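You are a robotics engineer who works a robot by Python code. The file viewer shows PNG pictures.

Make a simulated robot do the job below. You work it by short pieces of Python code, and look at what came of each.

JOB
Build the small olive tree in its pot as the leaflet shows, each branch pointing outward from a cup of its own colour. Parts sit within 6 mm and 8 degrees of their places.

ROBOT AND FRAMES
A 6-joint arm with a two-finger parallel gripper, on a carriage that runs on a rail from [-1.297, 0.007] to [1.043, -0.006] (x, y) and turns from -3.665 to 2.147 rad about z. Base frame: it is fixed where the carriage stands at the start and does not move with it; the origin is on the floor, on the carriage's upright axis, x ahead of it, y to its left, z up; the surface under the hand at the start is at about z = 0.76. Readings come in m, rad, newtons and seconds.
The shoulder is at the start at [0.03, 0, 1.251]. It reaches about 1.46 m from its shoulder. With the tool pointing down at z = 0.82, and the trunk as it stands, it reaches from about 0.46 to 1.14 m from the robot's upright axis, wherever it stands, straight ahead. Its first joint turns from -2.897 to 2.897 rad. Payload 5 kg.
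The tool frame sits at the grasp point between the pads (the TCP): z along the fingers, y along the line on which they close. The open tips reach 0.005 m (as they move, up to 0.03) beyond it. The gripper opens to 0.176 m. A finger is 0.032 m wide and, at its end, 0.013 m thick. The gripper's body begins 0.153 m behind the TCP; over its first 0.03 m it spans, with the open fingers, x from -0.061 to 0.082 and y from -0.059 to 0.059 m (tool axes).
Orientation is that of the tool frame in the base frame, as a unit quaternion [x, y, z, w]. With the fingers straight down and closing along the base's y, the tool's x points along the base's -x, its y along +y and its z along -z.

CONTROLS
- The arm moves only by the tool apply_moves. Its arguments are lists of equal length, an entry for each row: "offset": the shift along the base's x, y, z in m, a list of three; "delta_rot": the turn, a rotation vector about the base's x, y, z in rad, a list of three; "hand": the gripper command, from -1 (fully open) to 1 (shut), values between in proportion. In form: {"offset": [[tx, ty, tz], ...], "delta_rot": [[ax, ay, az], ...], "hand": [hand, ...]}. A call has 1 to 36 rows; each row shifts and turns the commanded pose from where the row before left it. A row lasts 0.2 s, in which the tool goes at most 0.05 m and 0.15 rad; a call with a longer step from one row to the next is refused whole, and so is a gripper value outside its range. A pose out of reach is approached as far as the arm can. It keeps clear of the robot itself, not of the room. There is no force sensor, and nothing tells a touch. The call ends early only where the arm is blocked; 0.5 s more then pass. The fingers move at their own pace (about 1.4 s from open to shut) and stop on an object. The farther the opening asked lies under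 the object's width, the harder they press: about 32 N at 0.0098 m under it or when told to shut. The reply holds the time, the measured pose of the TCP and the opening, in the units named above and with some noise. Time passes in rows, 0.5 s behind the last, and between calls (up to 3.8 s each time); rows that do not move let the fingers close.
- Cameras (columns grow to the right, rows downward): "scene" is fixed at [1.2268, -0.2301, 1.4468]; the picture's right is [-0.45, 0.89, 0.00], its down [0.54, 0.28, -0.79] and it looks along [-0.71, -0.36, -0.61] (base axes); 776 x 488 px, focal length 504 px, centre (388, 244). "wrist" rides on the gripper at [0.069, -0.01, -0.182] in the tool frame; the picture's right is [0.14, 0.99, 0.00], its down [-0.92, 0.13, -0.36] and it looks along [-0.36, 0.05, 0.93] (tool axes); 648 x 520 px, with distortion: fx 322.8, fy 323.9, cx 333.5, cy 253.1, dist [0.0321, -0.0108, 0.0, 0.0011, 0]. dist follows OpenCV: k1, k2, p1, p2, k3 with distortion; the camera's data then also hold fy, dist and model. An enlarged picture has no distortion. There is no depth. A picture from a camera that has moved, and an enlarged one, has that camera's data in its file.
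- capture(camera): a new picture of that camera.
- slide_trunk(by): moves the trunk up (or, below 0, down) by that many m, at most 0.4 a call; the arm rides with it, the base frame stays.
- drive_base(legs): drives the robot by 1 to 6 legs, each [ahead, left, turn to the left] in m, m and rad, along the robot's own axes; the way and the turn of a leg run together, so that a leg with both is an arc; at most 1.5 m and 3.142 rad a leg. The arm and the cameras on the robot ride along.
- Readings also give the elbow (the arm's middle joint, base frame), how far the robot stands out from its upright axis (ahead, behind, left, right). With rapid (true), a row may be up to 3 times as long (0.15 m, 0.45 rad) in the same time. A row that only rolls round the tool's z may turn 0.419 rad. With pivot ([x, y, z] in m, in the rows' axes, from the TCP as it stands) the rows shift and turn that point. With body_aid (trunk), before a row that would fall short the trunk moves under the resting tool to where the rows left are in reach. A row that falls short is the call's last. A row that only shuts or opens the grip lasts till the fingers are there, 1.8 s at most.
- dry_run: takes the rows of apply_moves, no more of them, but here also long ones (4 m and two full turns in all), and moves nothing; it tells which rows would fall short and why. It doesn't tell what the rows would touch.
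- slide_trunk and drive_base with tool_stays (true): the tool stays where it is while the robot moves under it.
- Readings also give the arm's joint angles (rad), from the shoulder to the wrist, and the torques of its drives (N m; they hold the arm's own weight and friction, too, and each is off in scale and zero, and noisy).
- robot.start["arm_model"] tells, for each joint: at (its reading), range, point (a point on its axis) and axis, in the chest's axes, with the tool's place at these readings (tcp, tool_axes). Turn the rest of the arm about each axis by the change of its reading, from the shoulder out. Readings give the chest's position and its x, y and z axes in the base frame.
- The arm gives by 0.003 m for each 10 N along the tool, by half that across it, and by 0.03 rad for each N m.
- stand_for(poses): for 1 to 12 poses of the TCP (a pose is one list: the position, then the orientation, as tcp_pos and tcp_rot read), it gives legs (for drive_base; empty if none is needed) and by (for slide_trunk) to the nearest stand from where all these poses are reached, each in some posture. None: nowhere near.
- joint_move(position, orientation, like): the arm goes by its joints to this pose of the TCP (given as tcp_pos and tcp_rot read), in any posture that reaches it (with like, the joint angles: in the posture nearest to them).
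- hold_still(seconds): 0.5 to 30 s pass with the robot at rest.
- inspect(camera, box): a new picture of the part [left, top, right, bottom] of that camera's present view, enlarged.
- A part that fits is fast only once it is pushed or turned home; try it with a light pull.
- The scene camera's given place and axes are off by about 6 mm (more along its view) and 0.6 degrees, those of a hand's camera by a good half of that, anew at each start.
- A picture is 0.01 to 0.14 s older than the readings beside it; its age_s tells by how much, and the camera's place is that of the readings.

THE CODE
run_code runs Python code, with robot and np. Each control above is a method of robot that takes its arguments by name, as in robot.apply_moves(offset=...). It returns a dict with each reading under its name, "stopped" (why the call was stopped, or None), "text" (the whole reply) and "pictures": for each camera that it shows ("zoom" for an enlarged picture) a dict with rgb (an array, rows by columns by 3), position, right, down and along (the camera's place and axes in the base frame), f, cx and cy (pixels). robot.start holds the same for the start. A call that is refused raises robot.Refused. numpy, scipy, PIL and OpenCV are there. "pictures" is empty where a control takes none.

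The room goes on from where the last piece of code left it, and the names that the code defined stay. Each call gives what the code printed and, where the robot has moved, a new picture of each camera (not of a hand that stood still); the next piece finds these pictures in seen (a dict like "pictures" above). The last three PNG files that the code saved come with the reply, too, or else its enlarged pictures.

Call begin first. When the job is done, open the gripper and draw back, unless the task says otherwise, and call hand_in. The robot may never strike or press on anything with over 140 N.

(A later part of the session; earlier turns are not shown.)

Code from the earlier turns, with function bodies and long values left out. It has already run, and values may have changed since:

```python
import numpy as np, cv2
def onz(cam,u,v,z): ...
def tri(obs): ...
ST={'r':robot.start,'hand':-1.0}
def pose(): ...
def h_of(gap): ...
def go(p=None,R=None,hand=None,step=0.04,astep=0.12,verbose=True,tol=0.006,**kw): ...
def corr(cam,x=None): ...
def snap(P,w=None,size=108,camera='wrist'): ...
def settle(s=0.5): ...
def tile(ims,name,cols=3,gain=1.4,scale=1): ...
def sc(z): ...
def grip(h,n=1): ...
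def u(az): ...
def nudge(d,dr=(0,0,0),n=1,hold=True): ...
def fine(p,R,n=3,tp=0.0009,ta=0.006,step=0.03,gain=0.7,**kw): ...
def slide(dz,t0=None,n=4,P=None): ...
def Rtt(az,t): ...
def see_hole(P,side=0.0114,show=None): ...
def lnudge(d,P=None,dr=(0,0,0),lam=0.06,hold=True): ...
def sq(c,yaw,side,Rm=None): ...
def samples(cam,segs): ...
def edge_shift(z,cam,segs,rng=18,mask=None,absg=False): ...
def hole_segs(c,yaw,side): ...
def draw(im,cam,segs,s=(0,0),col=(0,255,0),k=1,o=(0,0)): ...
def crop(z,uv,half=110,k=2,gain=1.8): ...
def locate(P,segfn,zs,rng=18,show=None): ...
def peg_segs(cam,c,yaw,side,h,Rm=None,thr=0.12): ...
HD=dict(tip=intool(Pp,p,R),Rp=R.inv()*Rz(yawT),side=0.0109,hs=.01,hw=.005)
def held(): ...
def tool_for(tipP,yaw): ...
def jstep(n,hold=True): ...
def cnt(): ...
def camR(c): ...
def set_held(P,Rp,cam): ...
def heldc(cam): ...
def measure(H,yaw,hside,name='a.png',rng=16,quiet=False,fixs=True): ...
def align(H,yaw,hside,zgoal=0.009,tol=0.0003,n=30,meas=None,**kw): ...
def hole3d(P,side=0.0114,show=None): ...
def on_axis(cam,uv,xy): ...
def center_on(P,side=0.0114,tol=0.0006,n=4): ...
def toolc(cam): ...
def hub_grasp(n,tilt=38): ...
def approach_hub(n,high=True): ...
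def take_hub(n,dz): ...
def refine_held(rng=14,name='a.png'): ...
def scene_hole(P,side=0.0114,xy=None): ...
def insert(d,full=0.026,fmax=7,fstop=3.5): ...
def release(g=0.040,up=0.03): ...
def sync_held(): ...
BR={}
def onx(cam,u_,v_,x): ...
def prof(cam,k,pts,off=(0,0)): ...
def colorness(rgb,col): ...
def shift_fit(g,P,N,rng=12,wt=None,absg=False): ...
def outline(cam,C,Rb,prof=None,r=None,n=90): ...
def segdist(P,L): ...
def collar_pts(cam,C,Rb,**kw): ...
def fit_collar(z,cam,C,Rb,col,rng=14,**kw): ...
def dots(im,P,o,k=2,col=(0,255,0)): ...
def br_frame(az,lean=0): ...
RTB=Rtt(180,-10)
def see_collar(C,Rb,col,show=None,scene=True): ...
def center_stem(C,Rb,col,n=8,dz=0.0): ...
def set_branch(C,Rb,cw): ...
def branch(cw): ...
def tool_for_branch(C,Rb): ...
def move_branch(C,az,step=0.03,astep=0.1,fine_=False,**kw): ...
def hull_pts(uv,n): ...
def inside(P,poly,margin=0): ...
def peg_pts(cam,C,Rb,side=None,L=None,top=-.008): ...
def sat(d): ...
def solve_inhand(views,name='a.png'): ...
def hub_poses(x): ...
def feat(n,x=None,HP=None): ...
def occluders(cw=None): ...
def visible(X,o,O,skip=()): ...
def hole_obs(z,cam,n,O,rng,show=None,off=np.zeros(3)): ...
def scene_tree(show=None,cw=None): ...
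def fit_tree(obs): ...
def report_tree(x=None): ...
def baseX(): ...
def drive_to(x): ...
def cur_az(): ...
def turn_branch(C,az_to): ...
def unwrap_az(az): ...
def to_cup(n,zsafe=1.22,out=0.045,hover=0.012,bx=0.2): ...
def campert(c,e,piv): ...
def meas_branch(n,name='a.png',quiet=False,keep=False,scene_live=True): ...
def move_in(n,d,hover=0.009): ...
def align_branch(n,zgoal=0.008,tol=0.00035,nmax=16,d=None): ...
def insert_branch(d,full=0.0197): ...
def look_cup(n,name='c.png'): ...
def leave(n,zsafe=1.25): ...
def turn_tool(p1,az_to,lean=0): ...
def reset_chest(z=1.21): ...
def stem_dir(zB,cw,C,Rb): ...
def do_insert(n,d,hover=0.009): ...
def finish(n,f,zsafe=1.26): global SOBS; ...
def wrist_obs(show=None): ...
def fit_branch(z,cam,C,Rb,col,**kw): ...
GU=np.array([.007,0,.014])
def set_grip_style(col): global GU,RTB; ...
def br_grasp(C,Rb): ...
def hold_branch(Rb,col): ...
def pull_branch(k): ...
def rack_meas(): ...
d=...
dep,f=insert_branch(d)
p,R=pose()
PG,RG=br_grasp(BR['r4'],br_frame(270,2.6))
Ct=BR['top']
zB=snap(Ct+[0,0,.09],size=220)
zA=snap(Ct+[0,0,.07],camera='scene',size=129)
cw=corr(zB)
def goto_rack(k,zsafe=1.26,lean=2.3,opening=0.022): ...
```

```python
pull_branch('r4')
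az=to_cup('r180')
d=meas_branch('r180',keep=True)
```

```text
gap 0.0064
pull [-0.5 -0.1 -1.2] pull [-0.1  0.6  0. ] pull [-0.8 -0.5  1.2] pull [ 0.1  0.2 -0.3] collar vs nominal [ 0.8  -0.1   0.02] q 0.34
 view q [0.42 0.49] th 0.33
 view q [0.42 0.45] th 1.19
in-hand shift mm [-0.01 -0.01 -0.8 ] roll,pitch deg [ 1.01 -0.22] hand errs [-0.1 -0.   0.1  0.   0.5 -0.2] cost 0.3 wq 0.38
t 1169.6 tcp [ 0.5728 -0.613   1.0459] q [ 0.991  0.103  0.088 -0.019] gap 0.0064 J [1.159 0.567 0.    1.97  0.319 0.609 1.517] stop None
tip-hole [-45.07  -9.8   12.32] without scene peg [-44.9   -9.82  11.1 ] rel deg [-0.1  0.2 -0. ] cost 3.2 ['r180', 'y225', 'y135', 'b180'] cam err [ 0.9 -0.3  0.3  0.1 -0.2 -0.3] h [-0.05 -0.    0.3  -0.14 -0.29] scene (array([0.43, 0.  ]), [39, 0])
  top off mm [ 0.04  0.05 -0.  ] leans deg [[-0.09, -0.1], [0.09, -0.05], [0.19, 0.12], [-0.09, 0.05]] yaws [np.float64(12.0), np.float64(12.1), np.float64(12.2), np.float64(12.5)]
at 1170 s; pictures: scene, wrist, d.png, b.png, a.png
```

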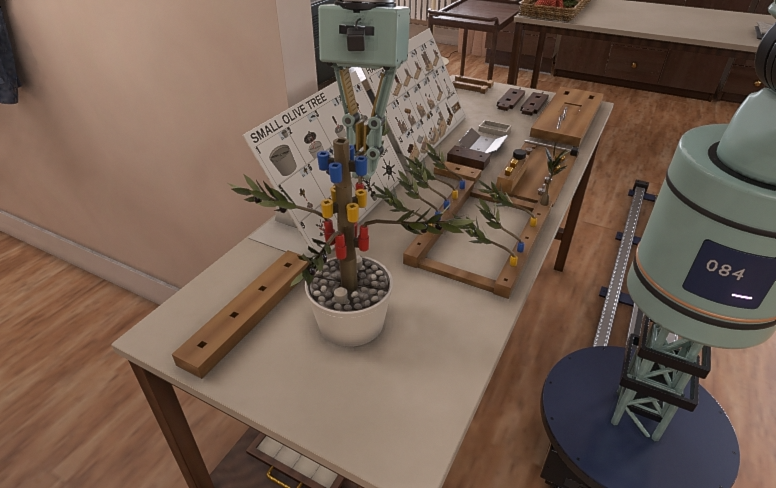

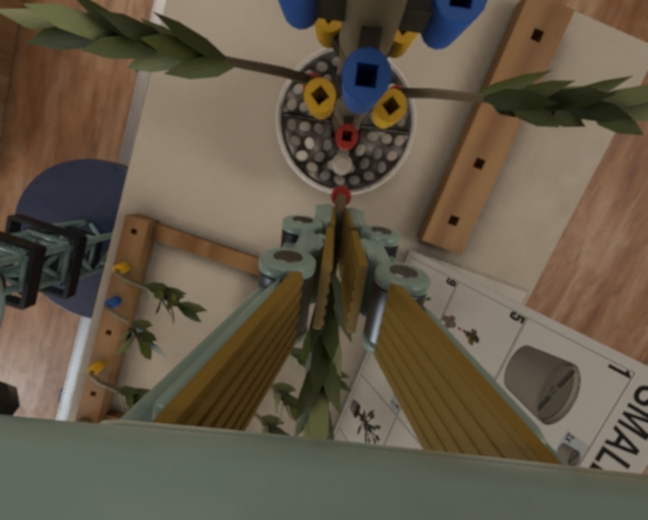

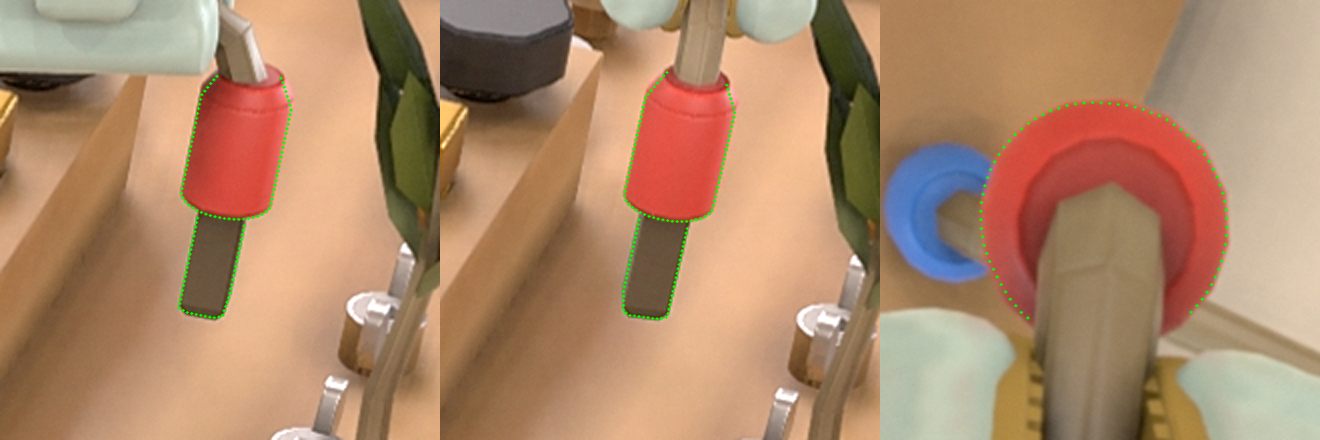

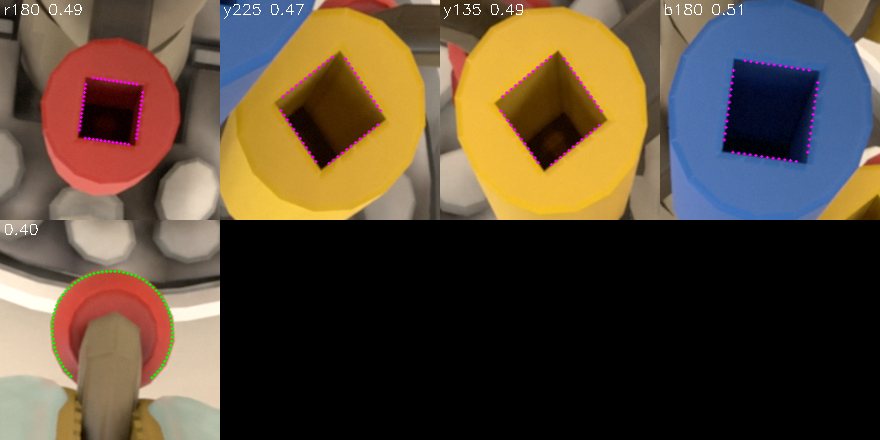

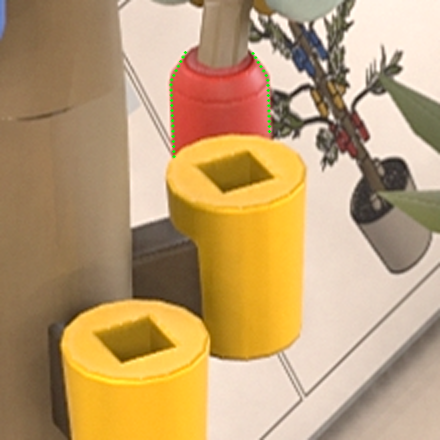

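```python
dep,f=do_insert('r180',d)
```

```text
tip-hole [-0.02  0.35  6.17] without scene peg [-0.02  0.35  6.17] rel deg [ 0.  -0.3 -0.1] cost 3.1 ['y225', 'y135', 'b0', 'b270', 'b90', 'b180', 'top'] cam err [ 1.1 -0.7 -0.4 -0.   0.2 -0.4] h [-0.  0. -0. -0. -0.] scene None
  top off mm [ 0.02  0.02 -0.  ] leans deg [[-0.07, -0.1], [0.09, -0.05], [0.17, 0.11], [-0.04, 0.03]] yaws [np.float64(12.1), np.float64(12.1), np.float64(12.2), np.float64(12.5)]
-0.0,0.3,6.2(c3) | -1.4,0.8,6.2(c3) | -0.9,-0.2,6.1(c3) | -0.9,-0.2,6.1(c3) | 0.6,-0.4,6.2(c3) | 0.3,0.4,7.1(c3)
aligned after 5 [0.26 0.38 7.11] rel [ 0.  -0.2 -0.2] (7, False, False)
depth:Fz 1.0:-1.0 2.5:-0.2 4.0:0.3 8.0:1.3 12.0:1.2 16.0:-0.1 18.2:0.7 19.4:1.3 20.6:1.3 21.8:3.9 F [-0.3 -0.3  3.9]
at 1218 s; pictures: scene, wrist, b.png, c.png
```

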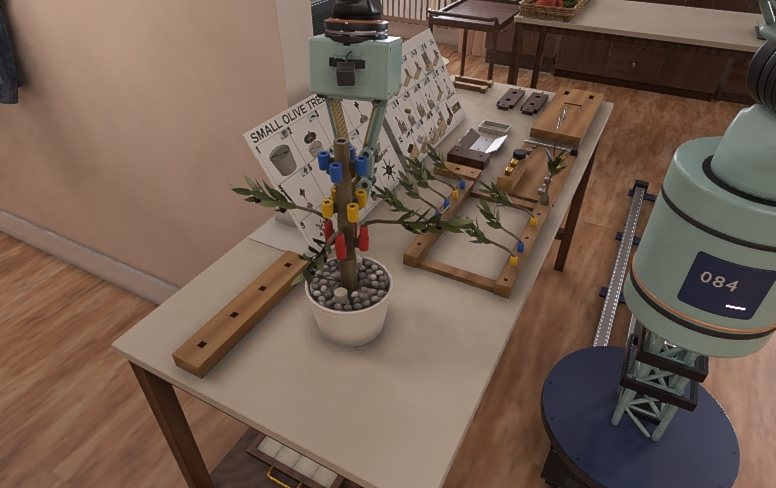

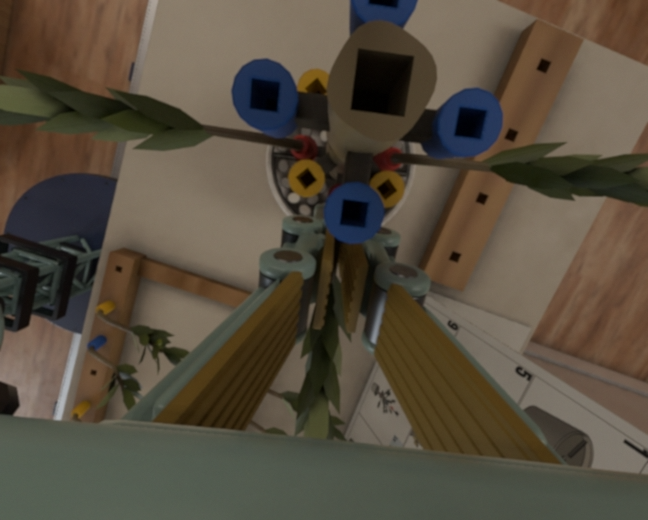

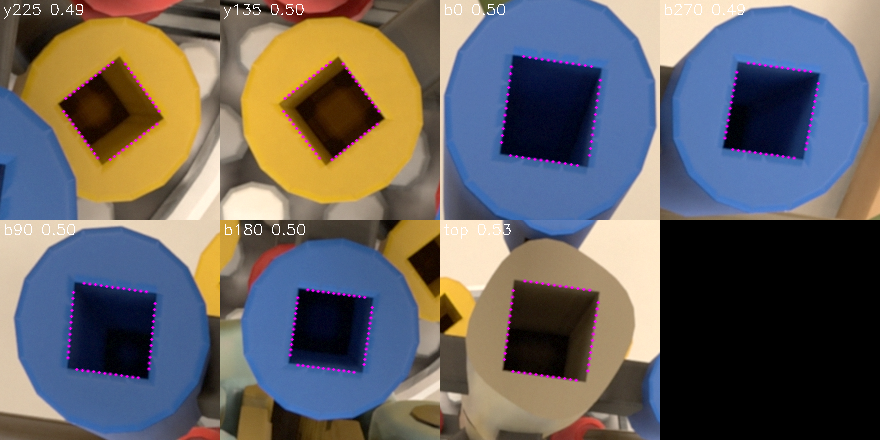

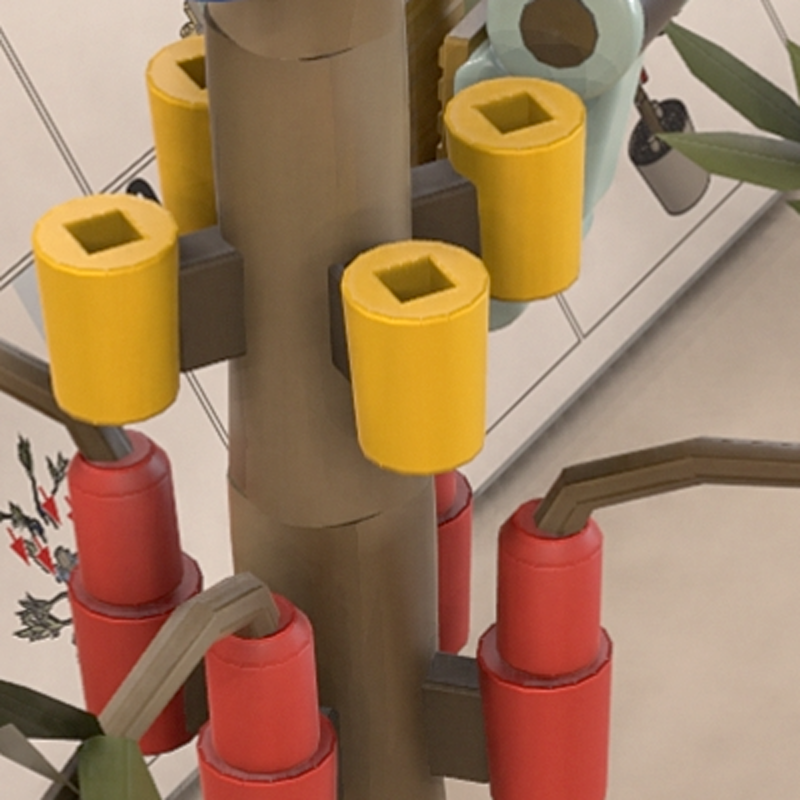

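```python
finish('r180',f)
def set_grip_style(col):
    global RTB,GU
    t,ur,uz=dict(r=(10,.007,.014),y=(6,.0065,.014),b=(3,.004,.0135))[col]
    RTB=Rtt(180,-t);GU=np.array([ur,0,uz])
goto_rack('y1',opening=0.018)
```

```text
t 1225.9 tcp [ 0.5798 -0.613   1.2596] q [ 0.991  0.102  0.084 -0.018] gap 0.0178 J [1.145 0.344 0.    1.744 0.197 1.042 1.693] stop None
tree resid px [ 0.1 -0.   0.1 -0.1  0.  -0.2 -0.1 -0.   0.1  0.4 -0.3  0.3  0.2 -0.6]
  top off mm [ 0.12  0.06 -0.  ] leans deg [[0.11, -0.03], [0.12, -0.02], [0.03, 0.02], [-0.03, 0.03]] yaws [np.float64(12.1), np.float64(12.2), np.float64(12.4), np.float64(12.7)]
collar from above [ 0.4019 -0.3681  0.801 ] q 0.36
fine 0 err mm [-0.2  0.6  0.2] deg [ 0.13 -0.01  0.08] gap 0.0178 J [0.623 0.698 0.    1.82  0.18  0.716 0.806]
fine 0 err mm [-1.6 -0.9 -0.6] deg [-0.19 -0.01  0.08] gap 0.0178 J [0.625 0.834 0.    1.847 0.218 0.553 0.756]
collar [ 0.4022 -0.3677  0.801 ] q 0.34 stem yaw 1.5 score 0.21
fine 1 err mm [-0.7 -1.2  0.6] deg [-0.27  0.01 -0.22] gap 0.0178 J [0.623 0.862 0.    1.84  0.223 0.536 0.737]
to go (out,side,up) [ -0.2   0.  -19. ] q 0.34
to go (out,side,up) [  0.4  -0.1 -19.4] q 0.34
at 1247 s; pictures: scene, wrist, c.png, a.png
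```

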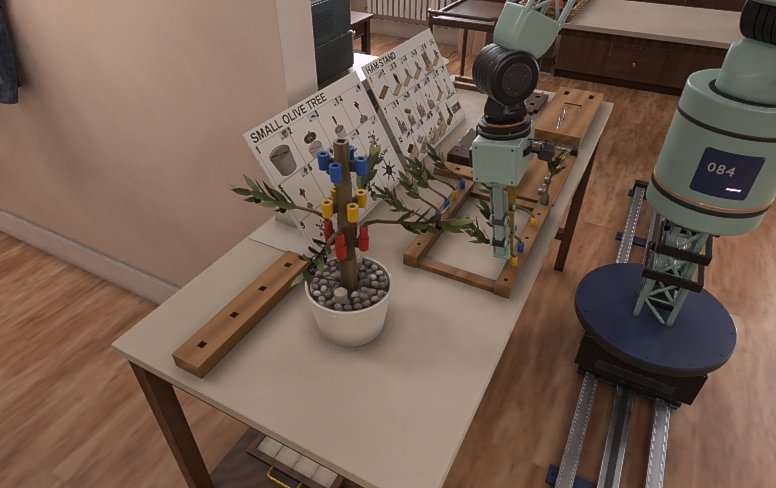

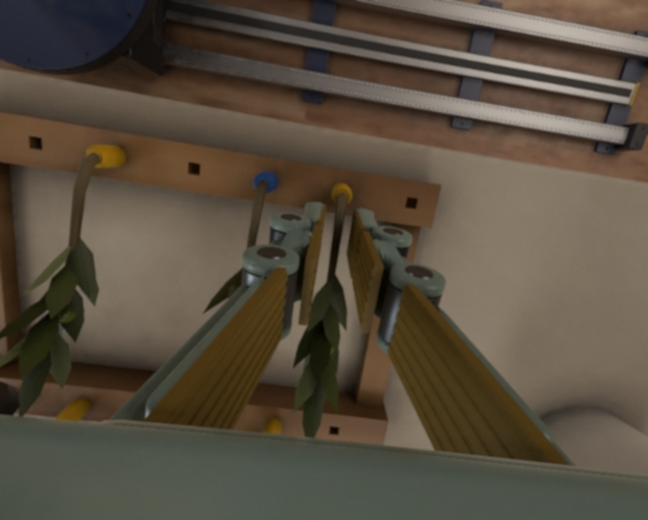

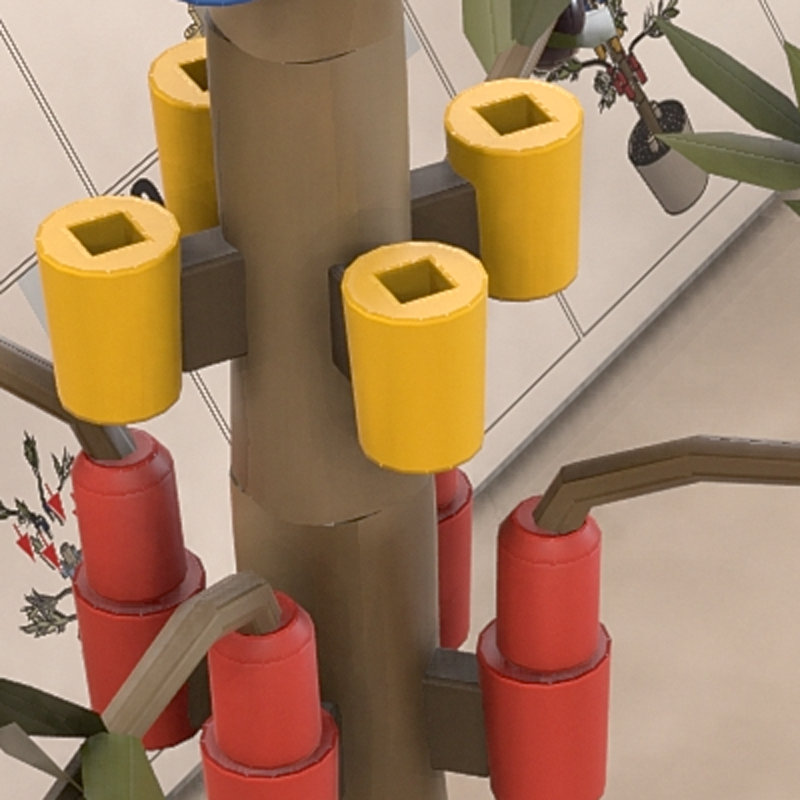

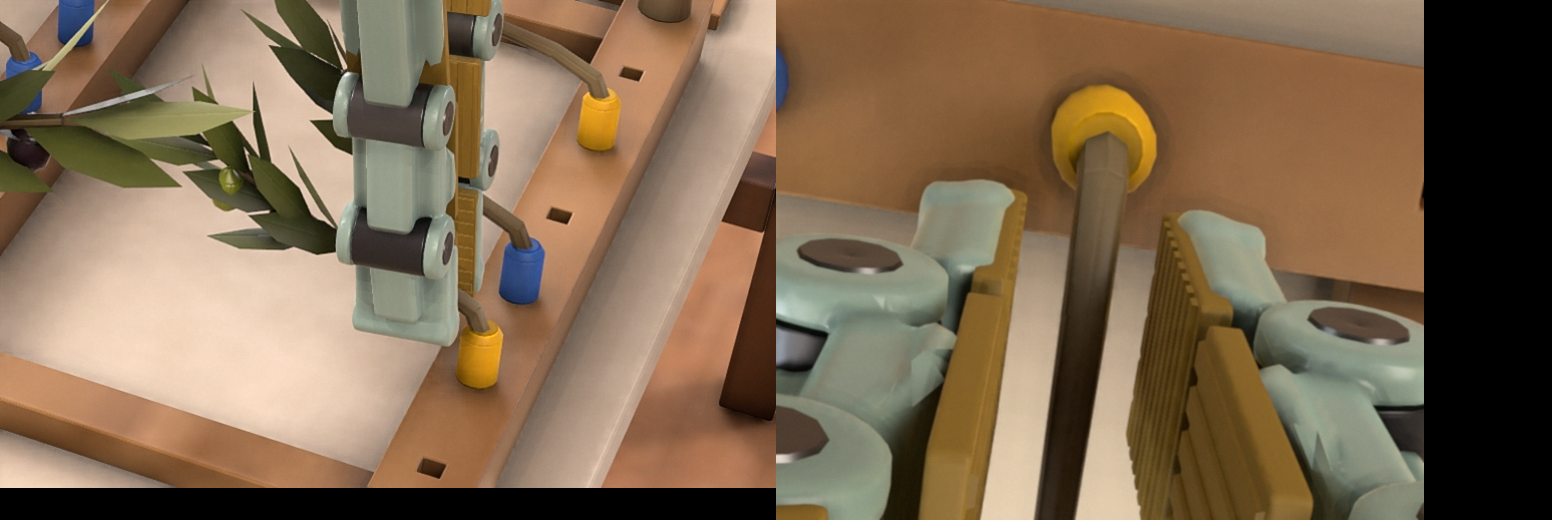

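```python
pull_branch('y1')
az=to_cup('y225')
d=meas_branch('y225',keep=True)
```

```text
gap 0.0064
pull [-0.2 -0.1 -0.5] pull [-0.7 -0.5  0. ] pull [-1.1 -0.4 -0.8] pull [-0.3 -0.5 -0. ] collar vs nominal [-0.45 -0.24 -0.05] q 0.36
 view q [0.49 0.5 ] th 0.11
 view q [0.48 0.47] th 0.57
in-hand shift mm [-0.1  -0.01  0.29] roll,pitch deg [0.5 0. ] hand errs [-0.3  1.4  0.2  0.2  0.  -0.4] cost 1.4 wq 0.41
t 1284.6 tcp [ 0.6203 -0.6757  1.117 ] q [ 0.876  0.479  0.045 -0.028] gap 0.0064 J [1.08  0.609 0.    1.672 0.108 0.92  0.984] stop None
tip-hole [-24.44 -38.2   12.28] without scene peg [-24.35 -38.25  11.39] rel deg [-0.1  0.1 -0.3] cost 3.6 ['y225', 'b0', 'b270', 'b180', 'top'] cam err [ 0.   0.4  1.4  0.5  0.2 -0.6] h [-0.02 -0.07  0.55 -0.56 -0.06] scene (array([0.46, 0.  ]), [24, 0])
  top off mm [ 0.14  0.13 -0.  ] leans deg [[0.16, -0.11], [0.15, -0.07], [-0.02, 0.13], [-0.1, 0.09]] yaws [np.float64(12.2), np.float64(12.3), np.float64(12.5), np.float64(12.6)]
at 1285 s; pictures: scene, wrist, d.png, b.png, a.png
```

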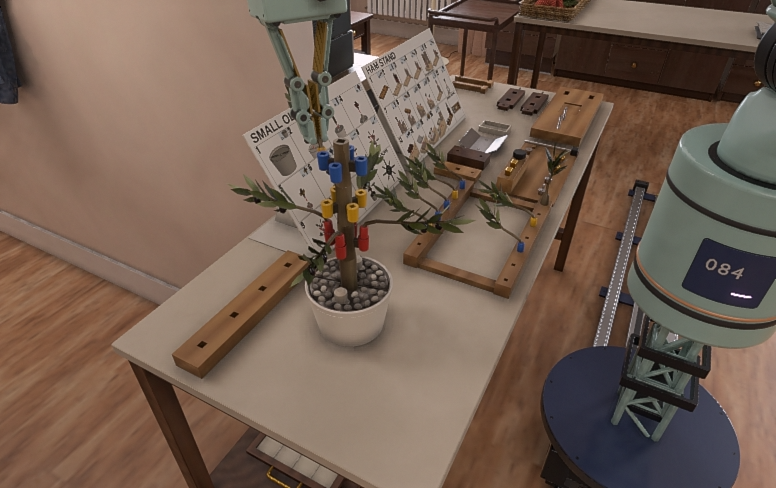

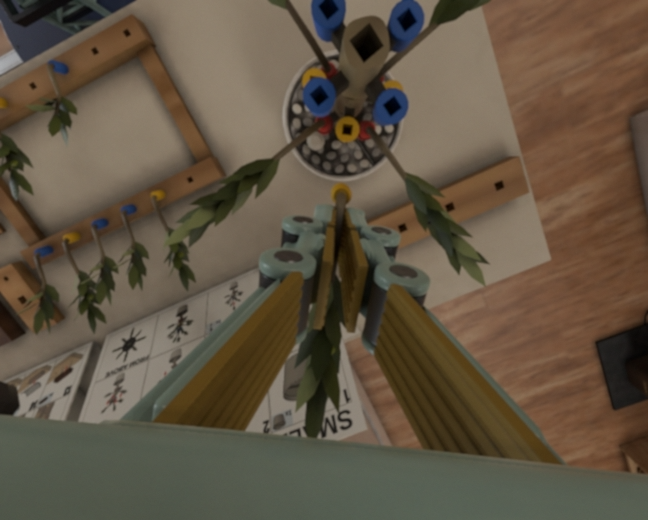

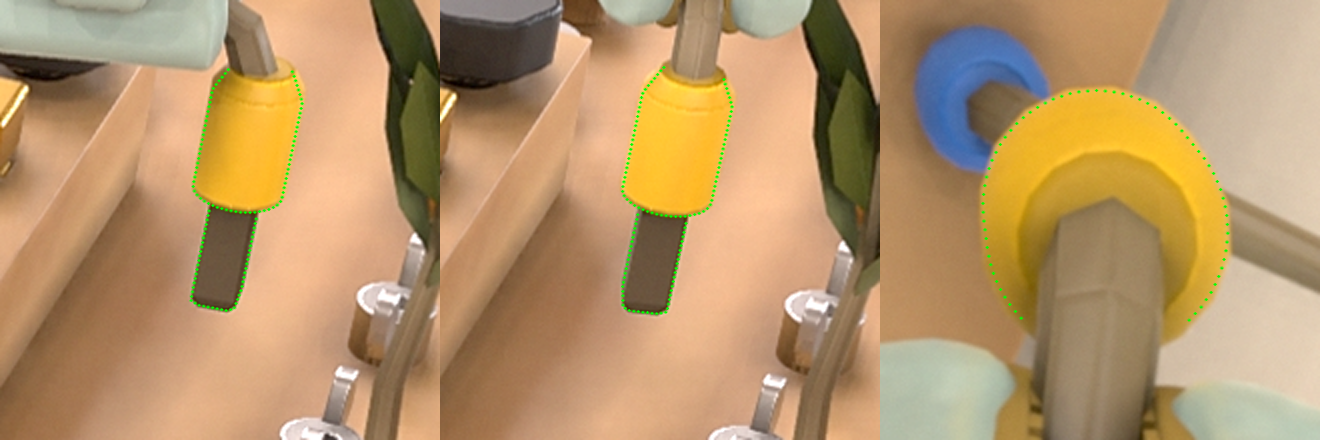

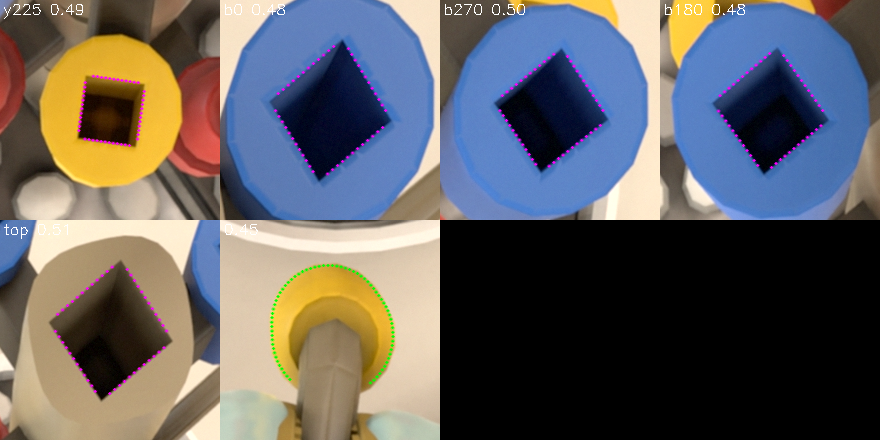

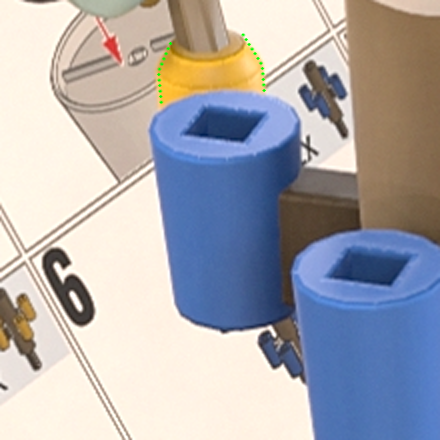

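```python
dep,f=do_insert('y225',d,hover=0.010)
```

```text
tip-hole [ 1.59 -0.37  9.42] without scene peg [ 1.59 -0.37  9.42] rel deg [0.4 0.1 0.3] cost 6.4 ['y315', 'y45', 'y135', 'b0', 'b270', 'b90', 'b180'] cam err [-0.2  0.7 -0.3 -0.4  0.8 -0.1] h [ 0.36  0.12  0.29  0.   -0.  ] scene None
  top off mm [ 0.11  0.07 -0.  ] leans deg [[0.17, -0.07], [0.18, -0.06], [0.03, 0.06], [-0.07, 0.05]] yaws [np.float64(12.1), np.float64(12.3), np.float64(12.4), np.float64(12.7)]
1.6,-0.4,9.4(c6) | 1.6,-0.3,9.4(c6) | 1.0,0.6,9.3(c7) | -0.0,0.0,10.2(c7)
aligned after 3 [-0.02  0.04 10.23] rel [0.3 0.1 0.2] (7, True, False)
depth:Fz 1.0:-0.1 2.5:-1.0 4.0:-0.5 8.0:-0.2 12.0:0.1 16.0:0.2 18.2:-0.4 19.4:0.1 20.6:2.2 21.8:4.6 F [-0.9 -0.8  4.6]
at 1331 s; pictures: scene, wrist, b.png, c.png
```

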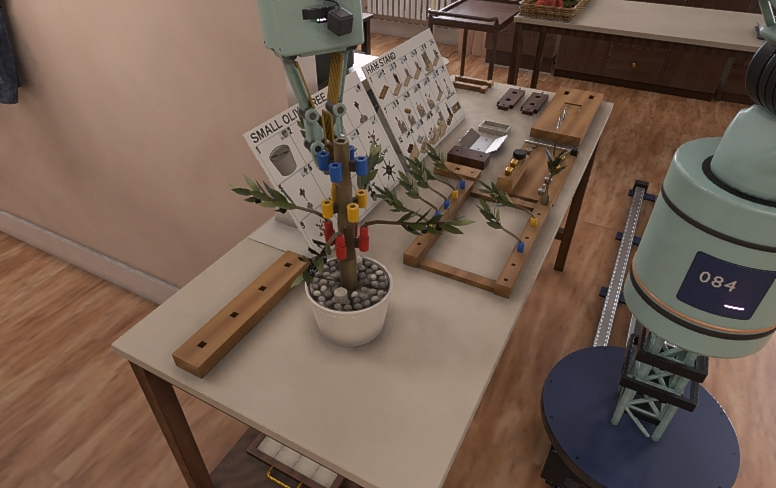

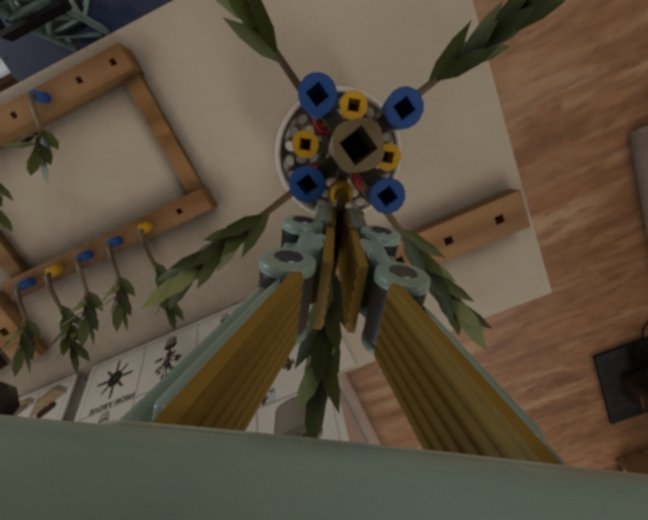

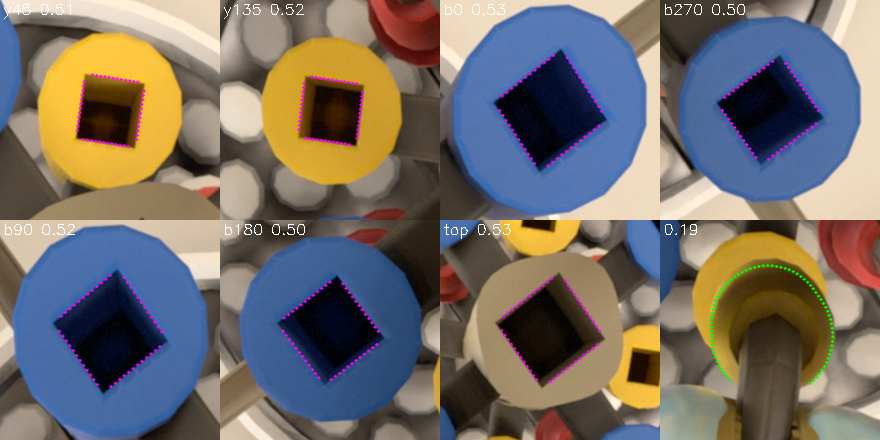

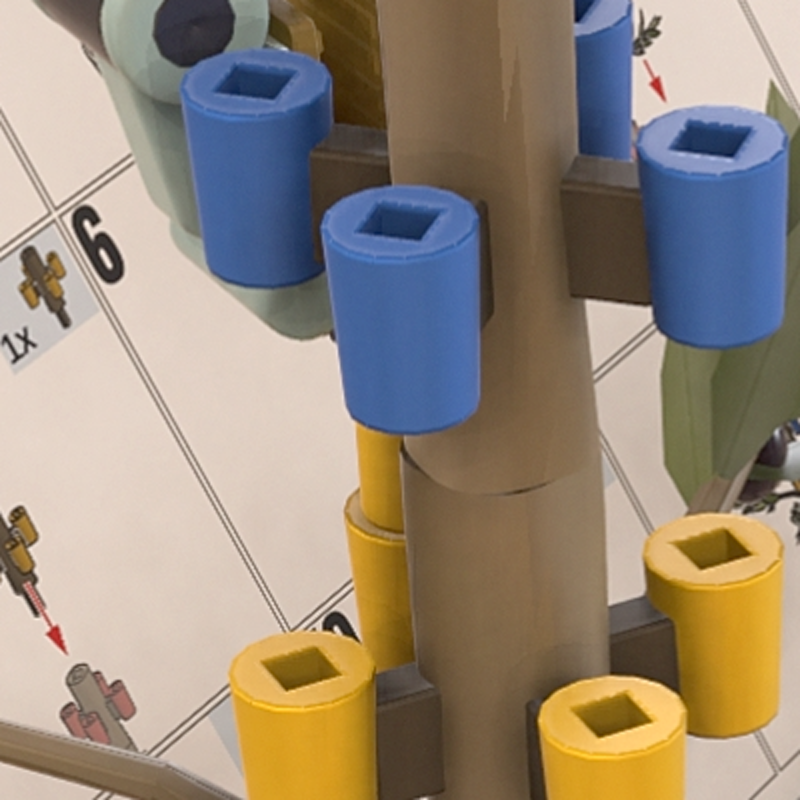

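```python
_fit_collar=fit_collar
def fit_collar(z,cam,C,Rb,col,rng=14,**kw):
    uv,q,P=_fit_collar(z,cam,C,Rb,col,rng=rng,**kw)
    return uv,(0 if rng==5 and q<0.33 else q),P
finish('y225',f)
goto_rack('y2',opening=0.018)
```

```text
t 1337.8 tcp [ 0.6337 -0.6515  1.2598] q [ 0.875  0.482  0.044 -0.026] gap 0.0179 J [1.052 0.466 0.    1.529 0.096 1.201 1.035] stop None
tree resid px [ 0.2  0.1  0.  -0.1 -0.1 -0.2  0.   0.  -0.   0.7 -0.1  0.2  0.  -0.6]
  top off mm [-0.04  0.38 -0.  ] leans deg [[0.08, 0.07], [0.07, 0.09], [-0.02, 0.04], [-0.09, 0.01]] yaws [np.float64(12.1), np.float64(12.1), np.float64(12.2), np.float64(12.4)]
collar from above [ 0.2468 -0.368   0.801 ] q 0.36
fine 1 err mm [ 0.4 -0.7  1.4] deg [-0.35 -0.01  0.08] gap 0.0179 J [0.623 0.693 0.    1.826 0.173 0.712 0.81 ]
fine 0 err mm [ 0.4 -1.8  1.1] deg [0.22 0.08 0.01] gap 0.0179 J [0.625 0.834 0.    1.843 0.223 0.567 0.747]
collar [ 0.2458 -0.3673  0.801 ] q 0.35 stem yaw -1.75 score 0.17
fine 1 err mm [ 0.7 -1.3 -0.1] deg [ 0.06  0.02 -0.06] gap 0.0179 J [0.625 0.859 0.    1.854 0.239 0.529 0.756]
to go (out,side,up) [  1.4  -0.1 -19.8] q 0.34
at 1359 s; pictures: scene, wrist, c.png, a.png
```

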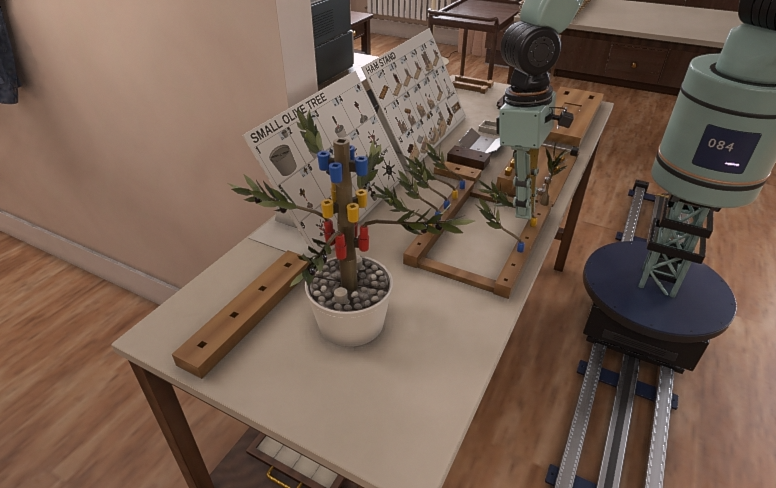

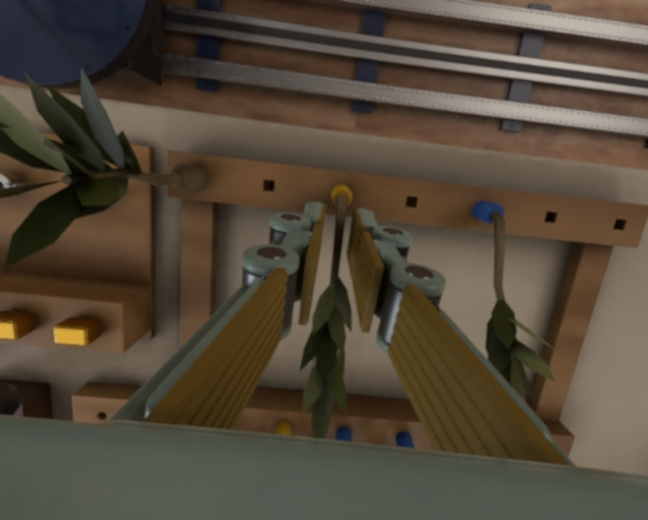

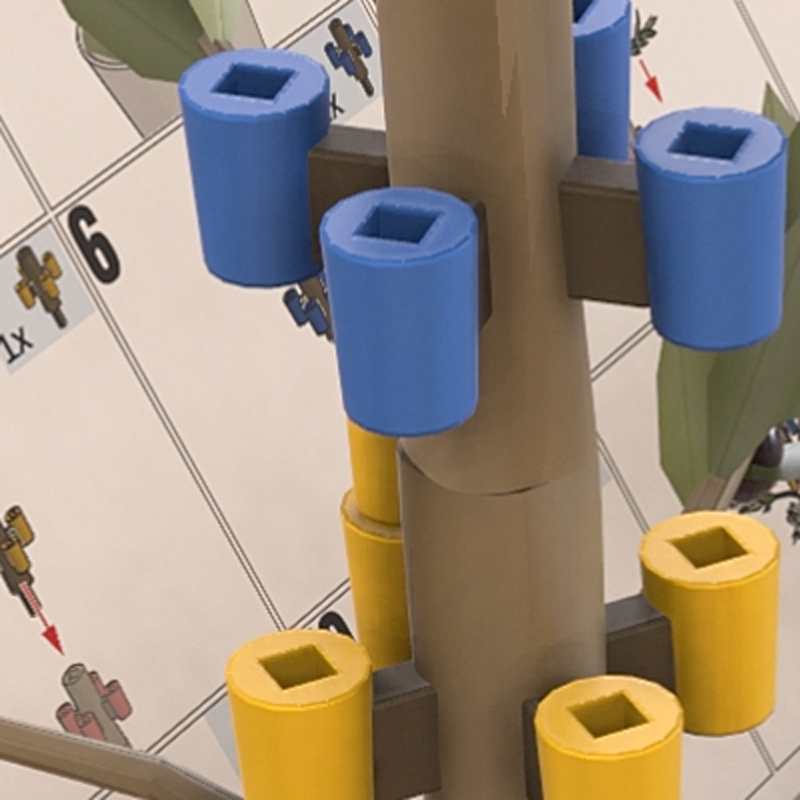

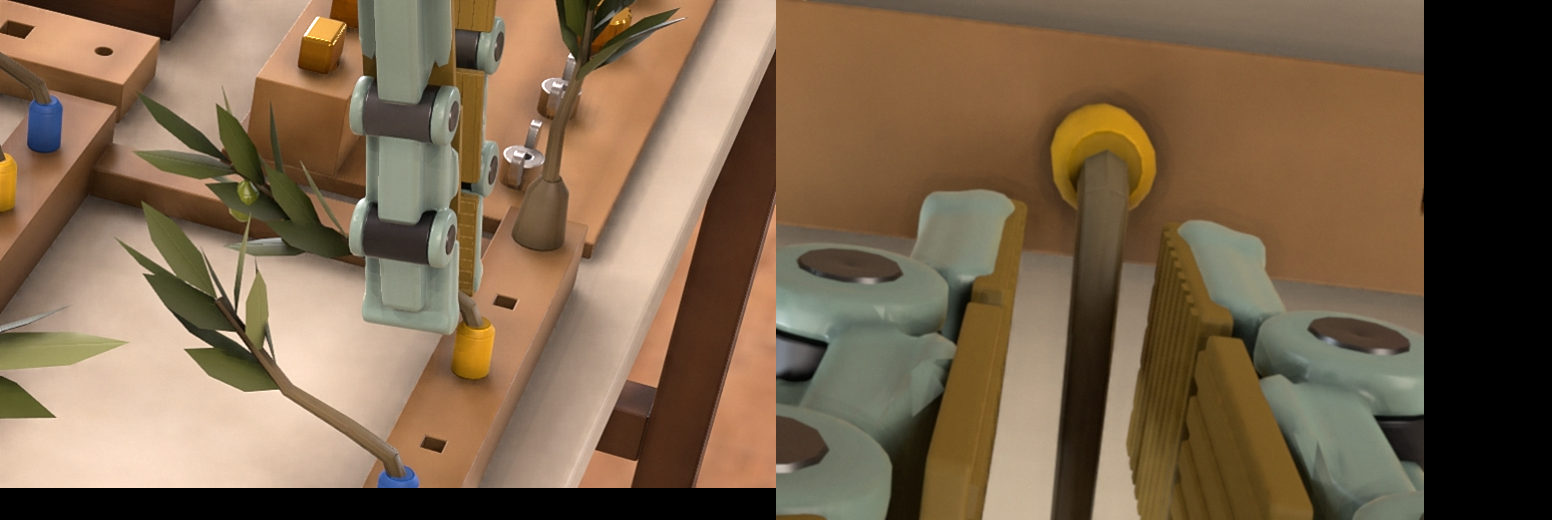

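```python
pull_branch('y2')
az=to_cup('y45')
d=meas_branch('y45',keep=True)
```

```text
gap 0.0067
pull [ 0.1 -0.1 -0.3] pull [ 0.4 -0.1  2. ] pull [ 0.1 -0.6  1.5] pull [0.2 0.1 0.1] collar vs nominal [ 0.66 -0.19  0.05] q 0.35
 view q [0.46 0.49] th 0.34
 view q [0.46 0.43] th 1.16
in-hand shift mm [ 0.11  0.08 -1.07] roll,pitch deg [ 1.05 -0.2 ] hand errs [ 0.1  0.9 -0.5 -0.  -1.1  0.4] cost 1.7 wq 0.39
t 1403.0 tcp [ 0.7253 -0.506   1.1187] q [-0.477  0.877 -0.037 -0.045] gap 0.0067 J [ 0.756  0.485  0.     1.923 -0.168  0.7   -1.618] stop None
tip-hole [23.82 39.69 13.06] without scene peg [23.89 39.6  12.79] rel deg [0.2 0.1 0.1] cost 3.6 ['y45', 'b180', 'b90', 'b0', 'top'] cam err [-0.4 -0.2  1.   1.6  0.4  1.1] h [-0.05  0.08  0.08  0.87 -0.29] scene (array([0.3 , 0.47]), [18, 47])
  top off mm [-0.03  0.41 -0.  ] leans deg [[0.12, 0.12], [0.11, 0.12], [-0.03, 0.01], [-0.11, 0.03]] yaws [np.float64(12.1), np.float64(12.2), np.float64(12.2), np.float64(12.5)]
at 1403 s; pictures: scene, wrist, d.png, b.png, a.png
```

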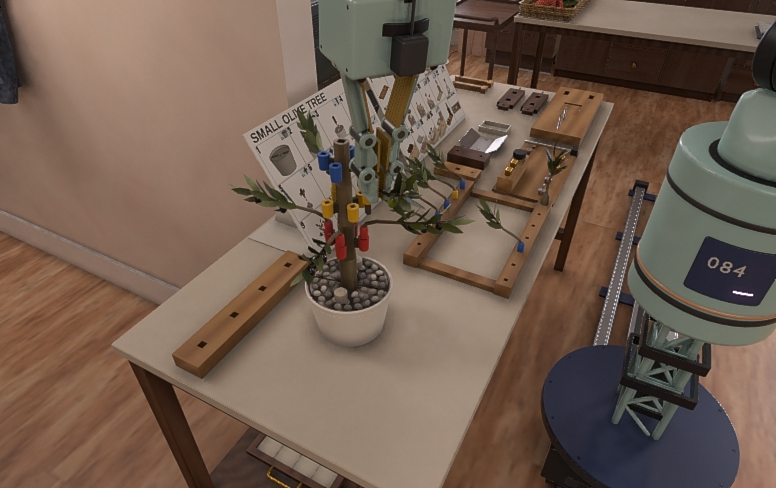

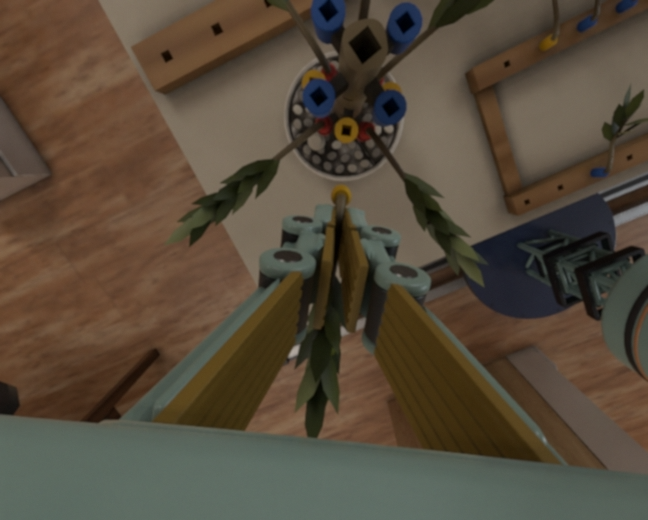

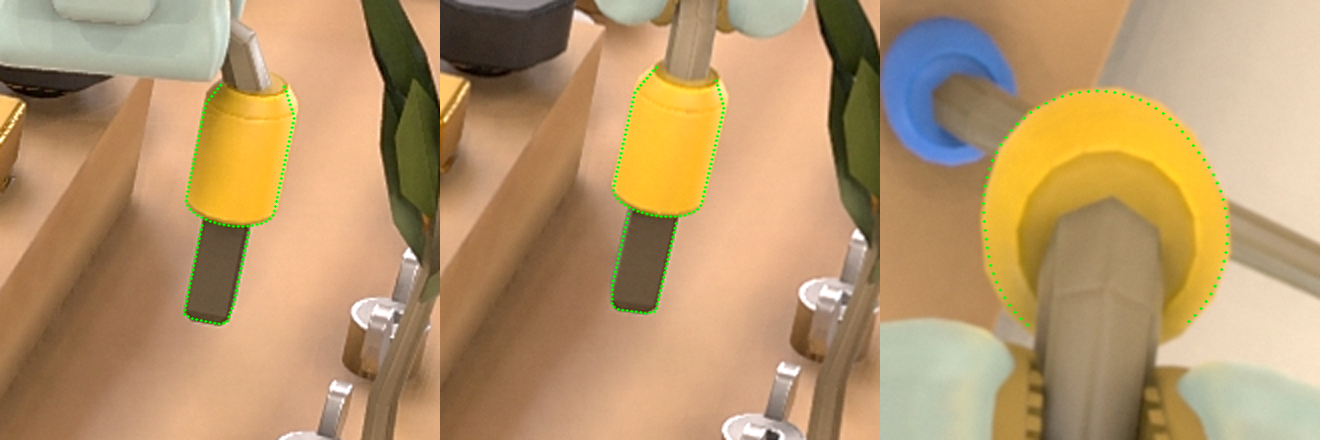

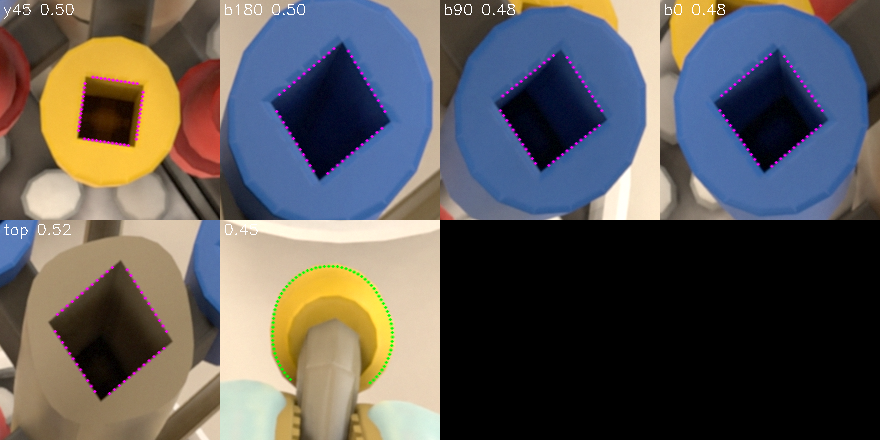

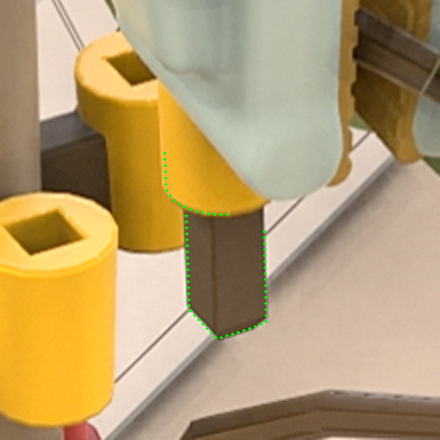

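```python
dep,f=do_insert('y45',d,hover=0.010)
assert dep>0.019
finish('y45',f)
goto_rack('y3',opening=0.018)
```

```text
tip-hole [ 0.1   0.79 10.38] without scene peg [ 0.1   0.79 10.38] rel deg [ 0.2 -0.1  0.1] cost 3.6 ['y135', 'y315', 'b180', 'b270', 'b90', 'b0', 'top'] cam err [ 0.7 -1.4 -0.5  1.1  0.4  0.5] h [-0. -0.  0.  0.  0.] scene None
  top off mm [-0.01  0.44 -0.  ] leans deg [[0.08, 0.11], [0.1, 0.11], [0.05, 0.02], [-0.1, 0.02]] yaws [np.float64(12.1), np.float64(12.1), np.float64(12.2), np.float64(12.4)]
0.1,0.8,10.4(c4) | 0.1,0.8,10.3(c4) | 0.5,-0.1,10.2(c4) | 0.5,-0.1,10.2(c4) | -0.4,-0.6,10.1(c4) | -0.2,-0.1,9.9(c4)
aligned after 5 [-0.19 -0.07  9.92] rel [ 0.2 -0.1  0.1] (7, False, False)
depth:Fz 1.0:-0.1 2.5:0.6 4.0:1.0 8.0:-1.5 12.0:-0.1 16.0:0.7 18.2:1.0 19.4:1.5 20.6:0.5 21.8:2.3 F [ 0.2 -0.   2.3]
t 1454.1 tcp [ 0.7103 -0.5318  1.2602] q [-0.478  0.877 -0.031 -0.044] gap 0.018 J [ 0.801  0.354  0.     1.719 -0.117  1.033 -1.731] stop None
tree resid px [ 0.1 -0.2  0.  -0.  -0.   0.6 -0.1  0.2  0.  -0.7]
  top off mm [-0.27  0.26 -0.  ] leans deg [[-0.01, 0.03], [-0.02, 0.04], [-0.03, 0.04], [-0.05, 0.04]] yaws [np.float64(12.4), np.float64(12.7), np.float64(13.1), np.float64(13.2)]
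collar from above [ 0.3762 -0.567   0.801 ] q 0.36
fine 1 err mm [-0.6  0.   0.1] deg [-0.35  0.17 -0.07] gap 0.018 J [0.944 0.735 0.    1.737 0.115 0.787 0.552]
fine 0 err mm [1.9 2.  0.6] deg [ 0.05 -0.24 -0.1 ] gap 0.018 J [0.944 0.866 0.    1.756 0.15  0.639 0.51 ]
collar [ 0.3761 -0.5681  0.801 ] q 0.34 stem yaw 1.5 score 0.18
fine 1 err mm [ 0.8 -0.  -0. ] deg [-0.03  0.21  0.36] gap 0.018 J [0.942 0.894 0.    1.747 0.134 0.625 0.497]
to go (out,side,up) [  0.3  -0.5 -20.4] q 0.33
at 1477 s; pictures: scene, wrist, b.png, c.png, a.png
```

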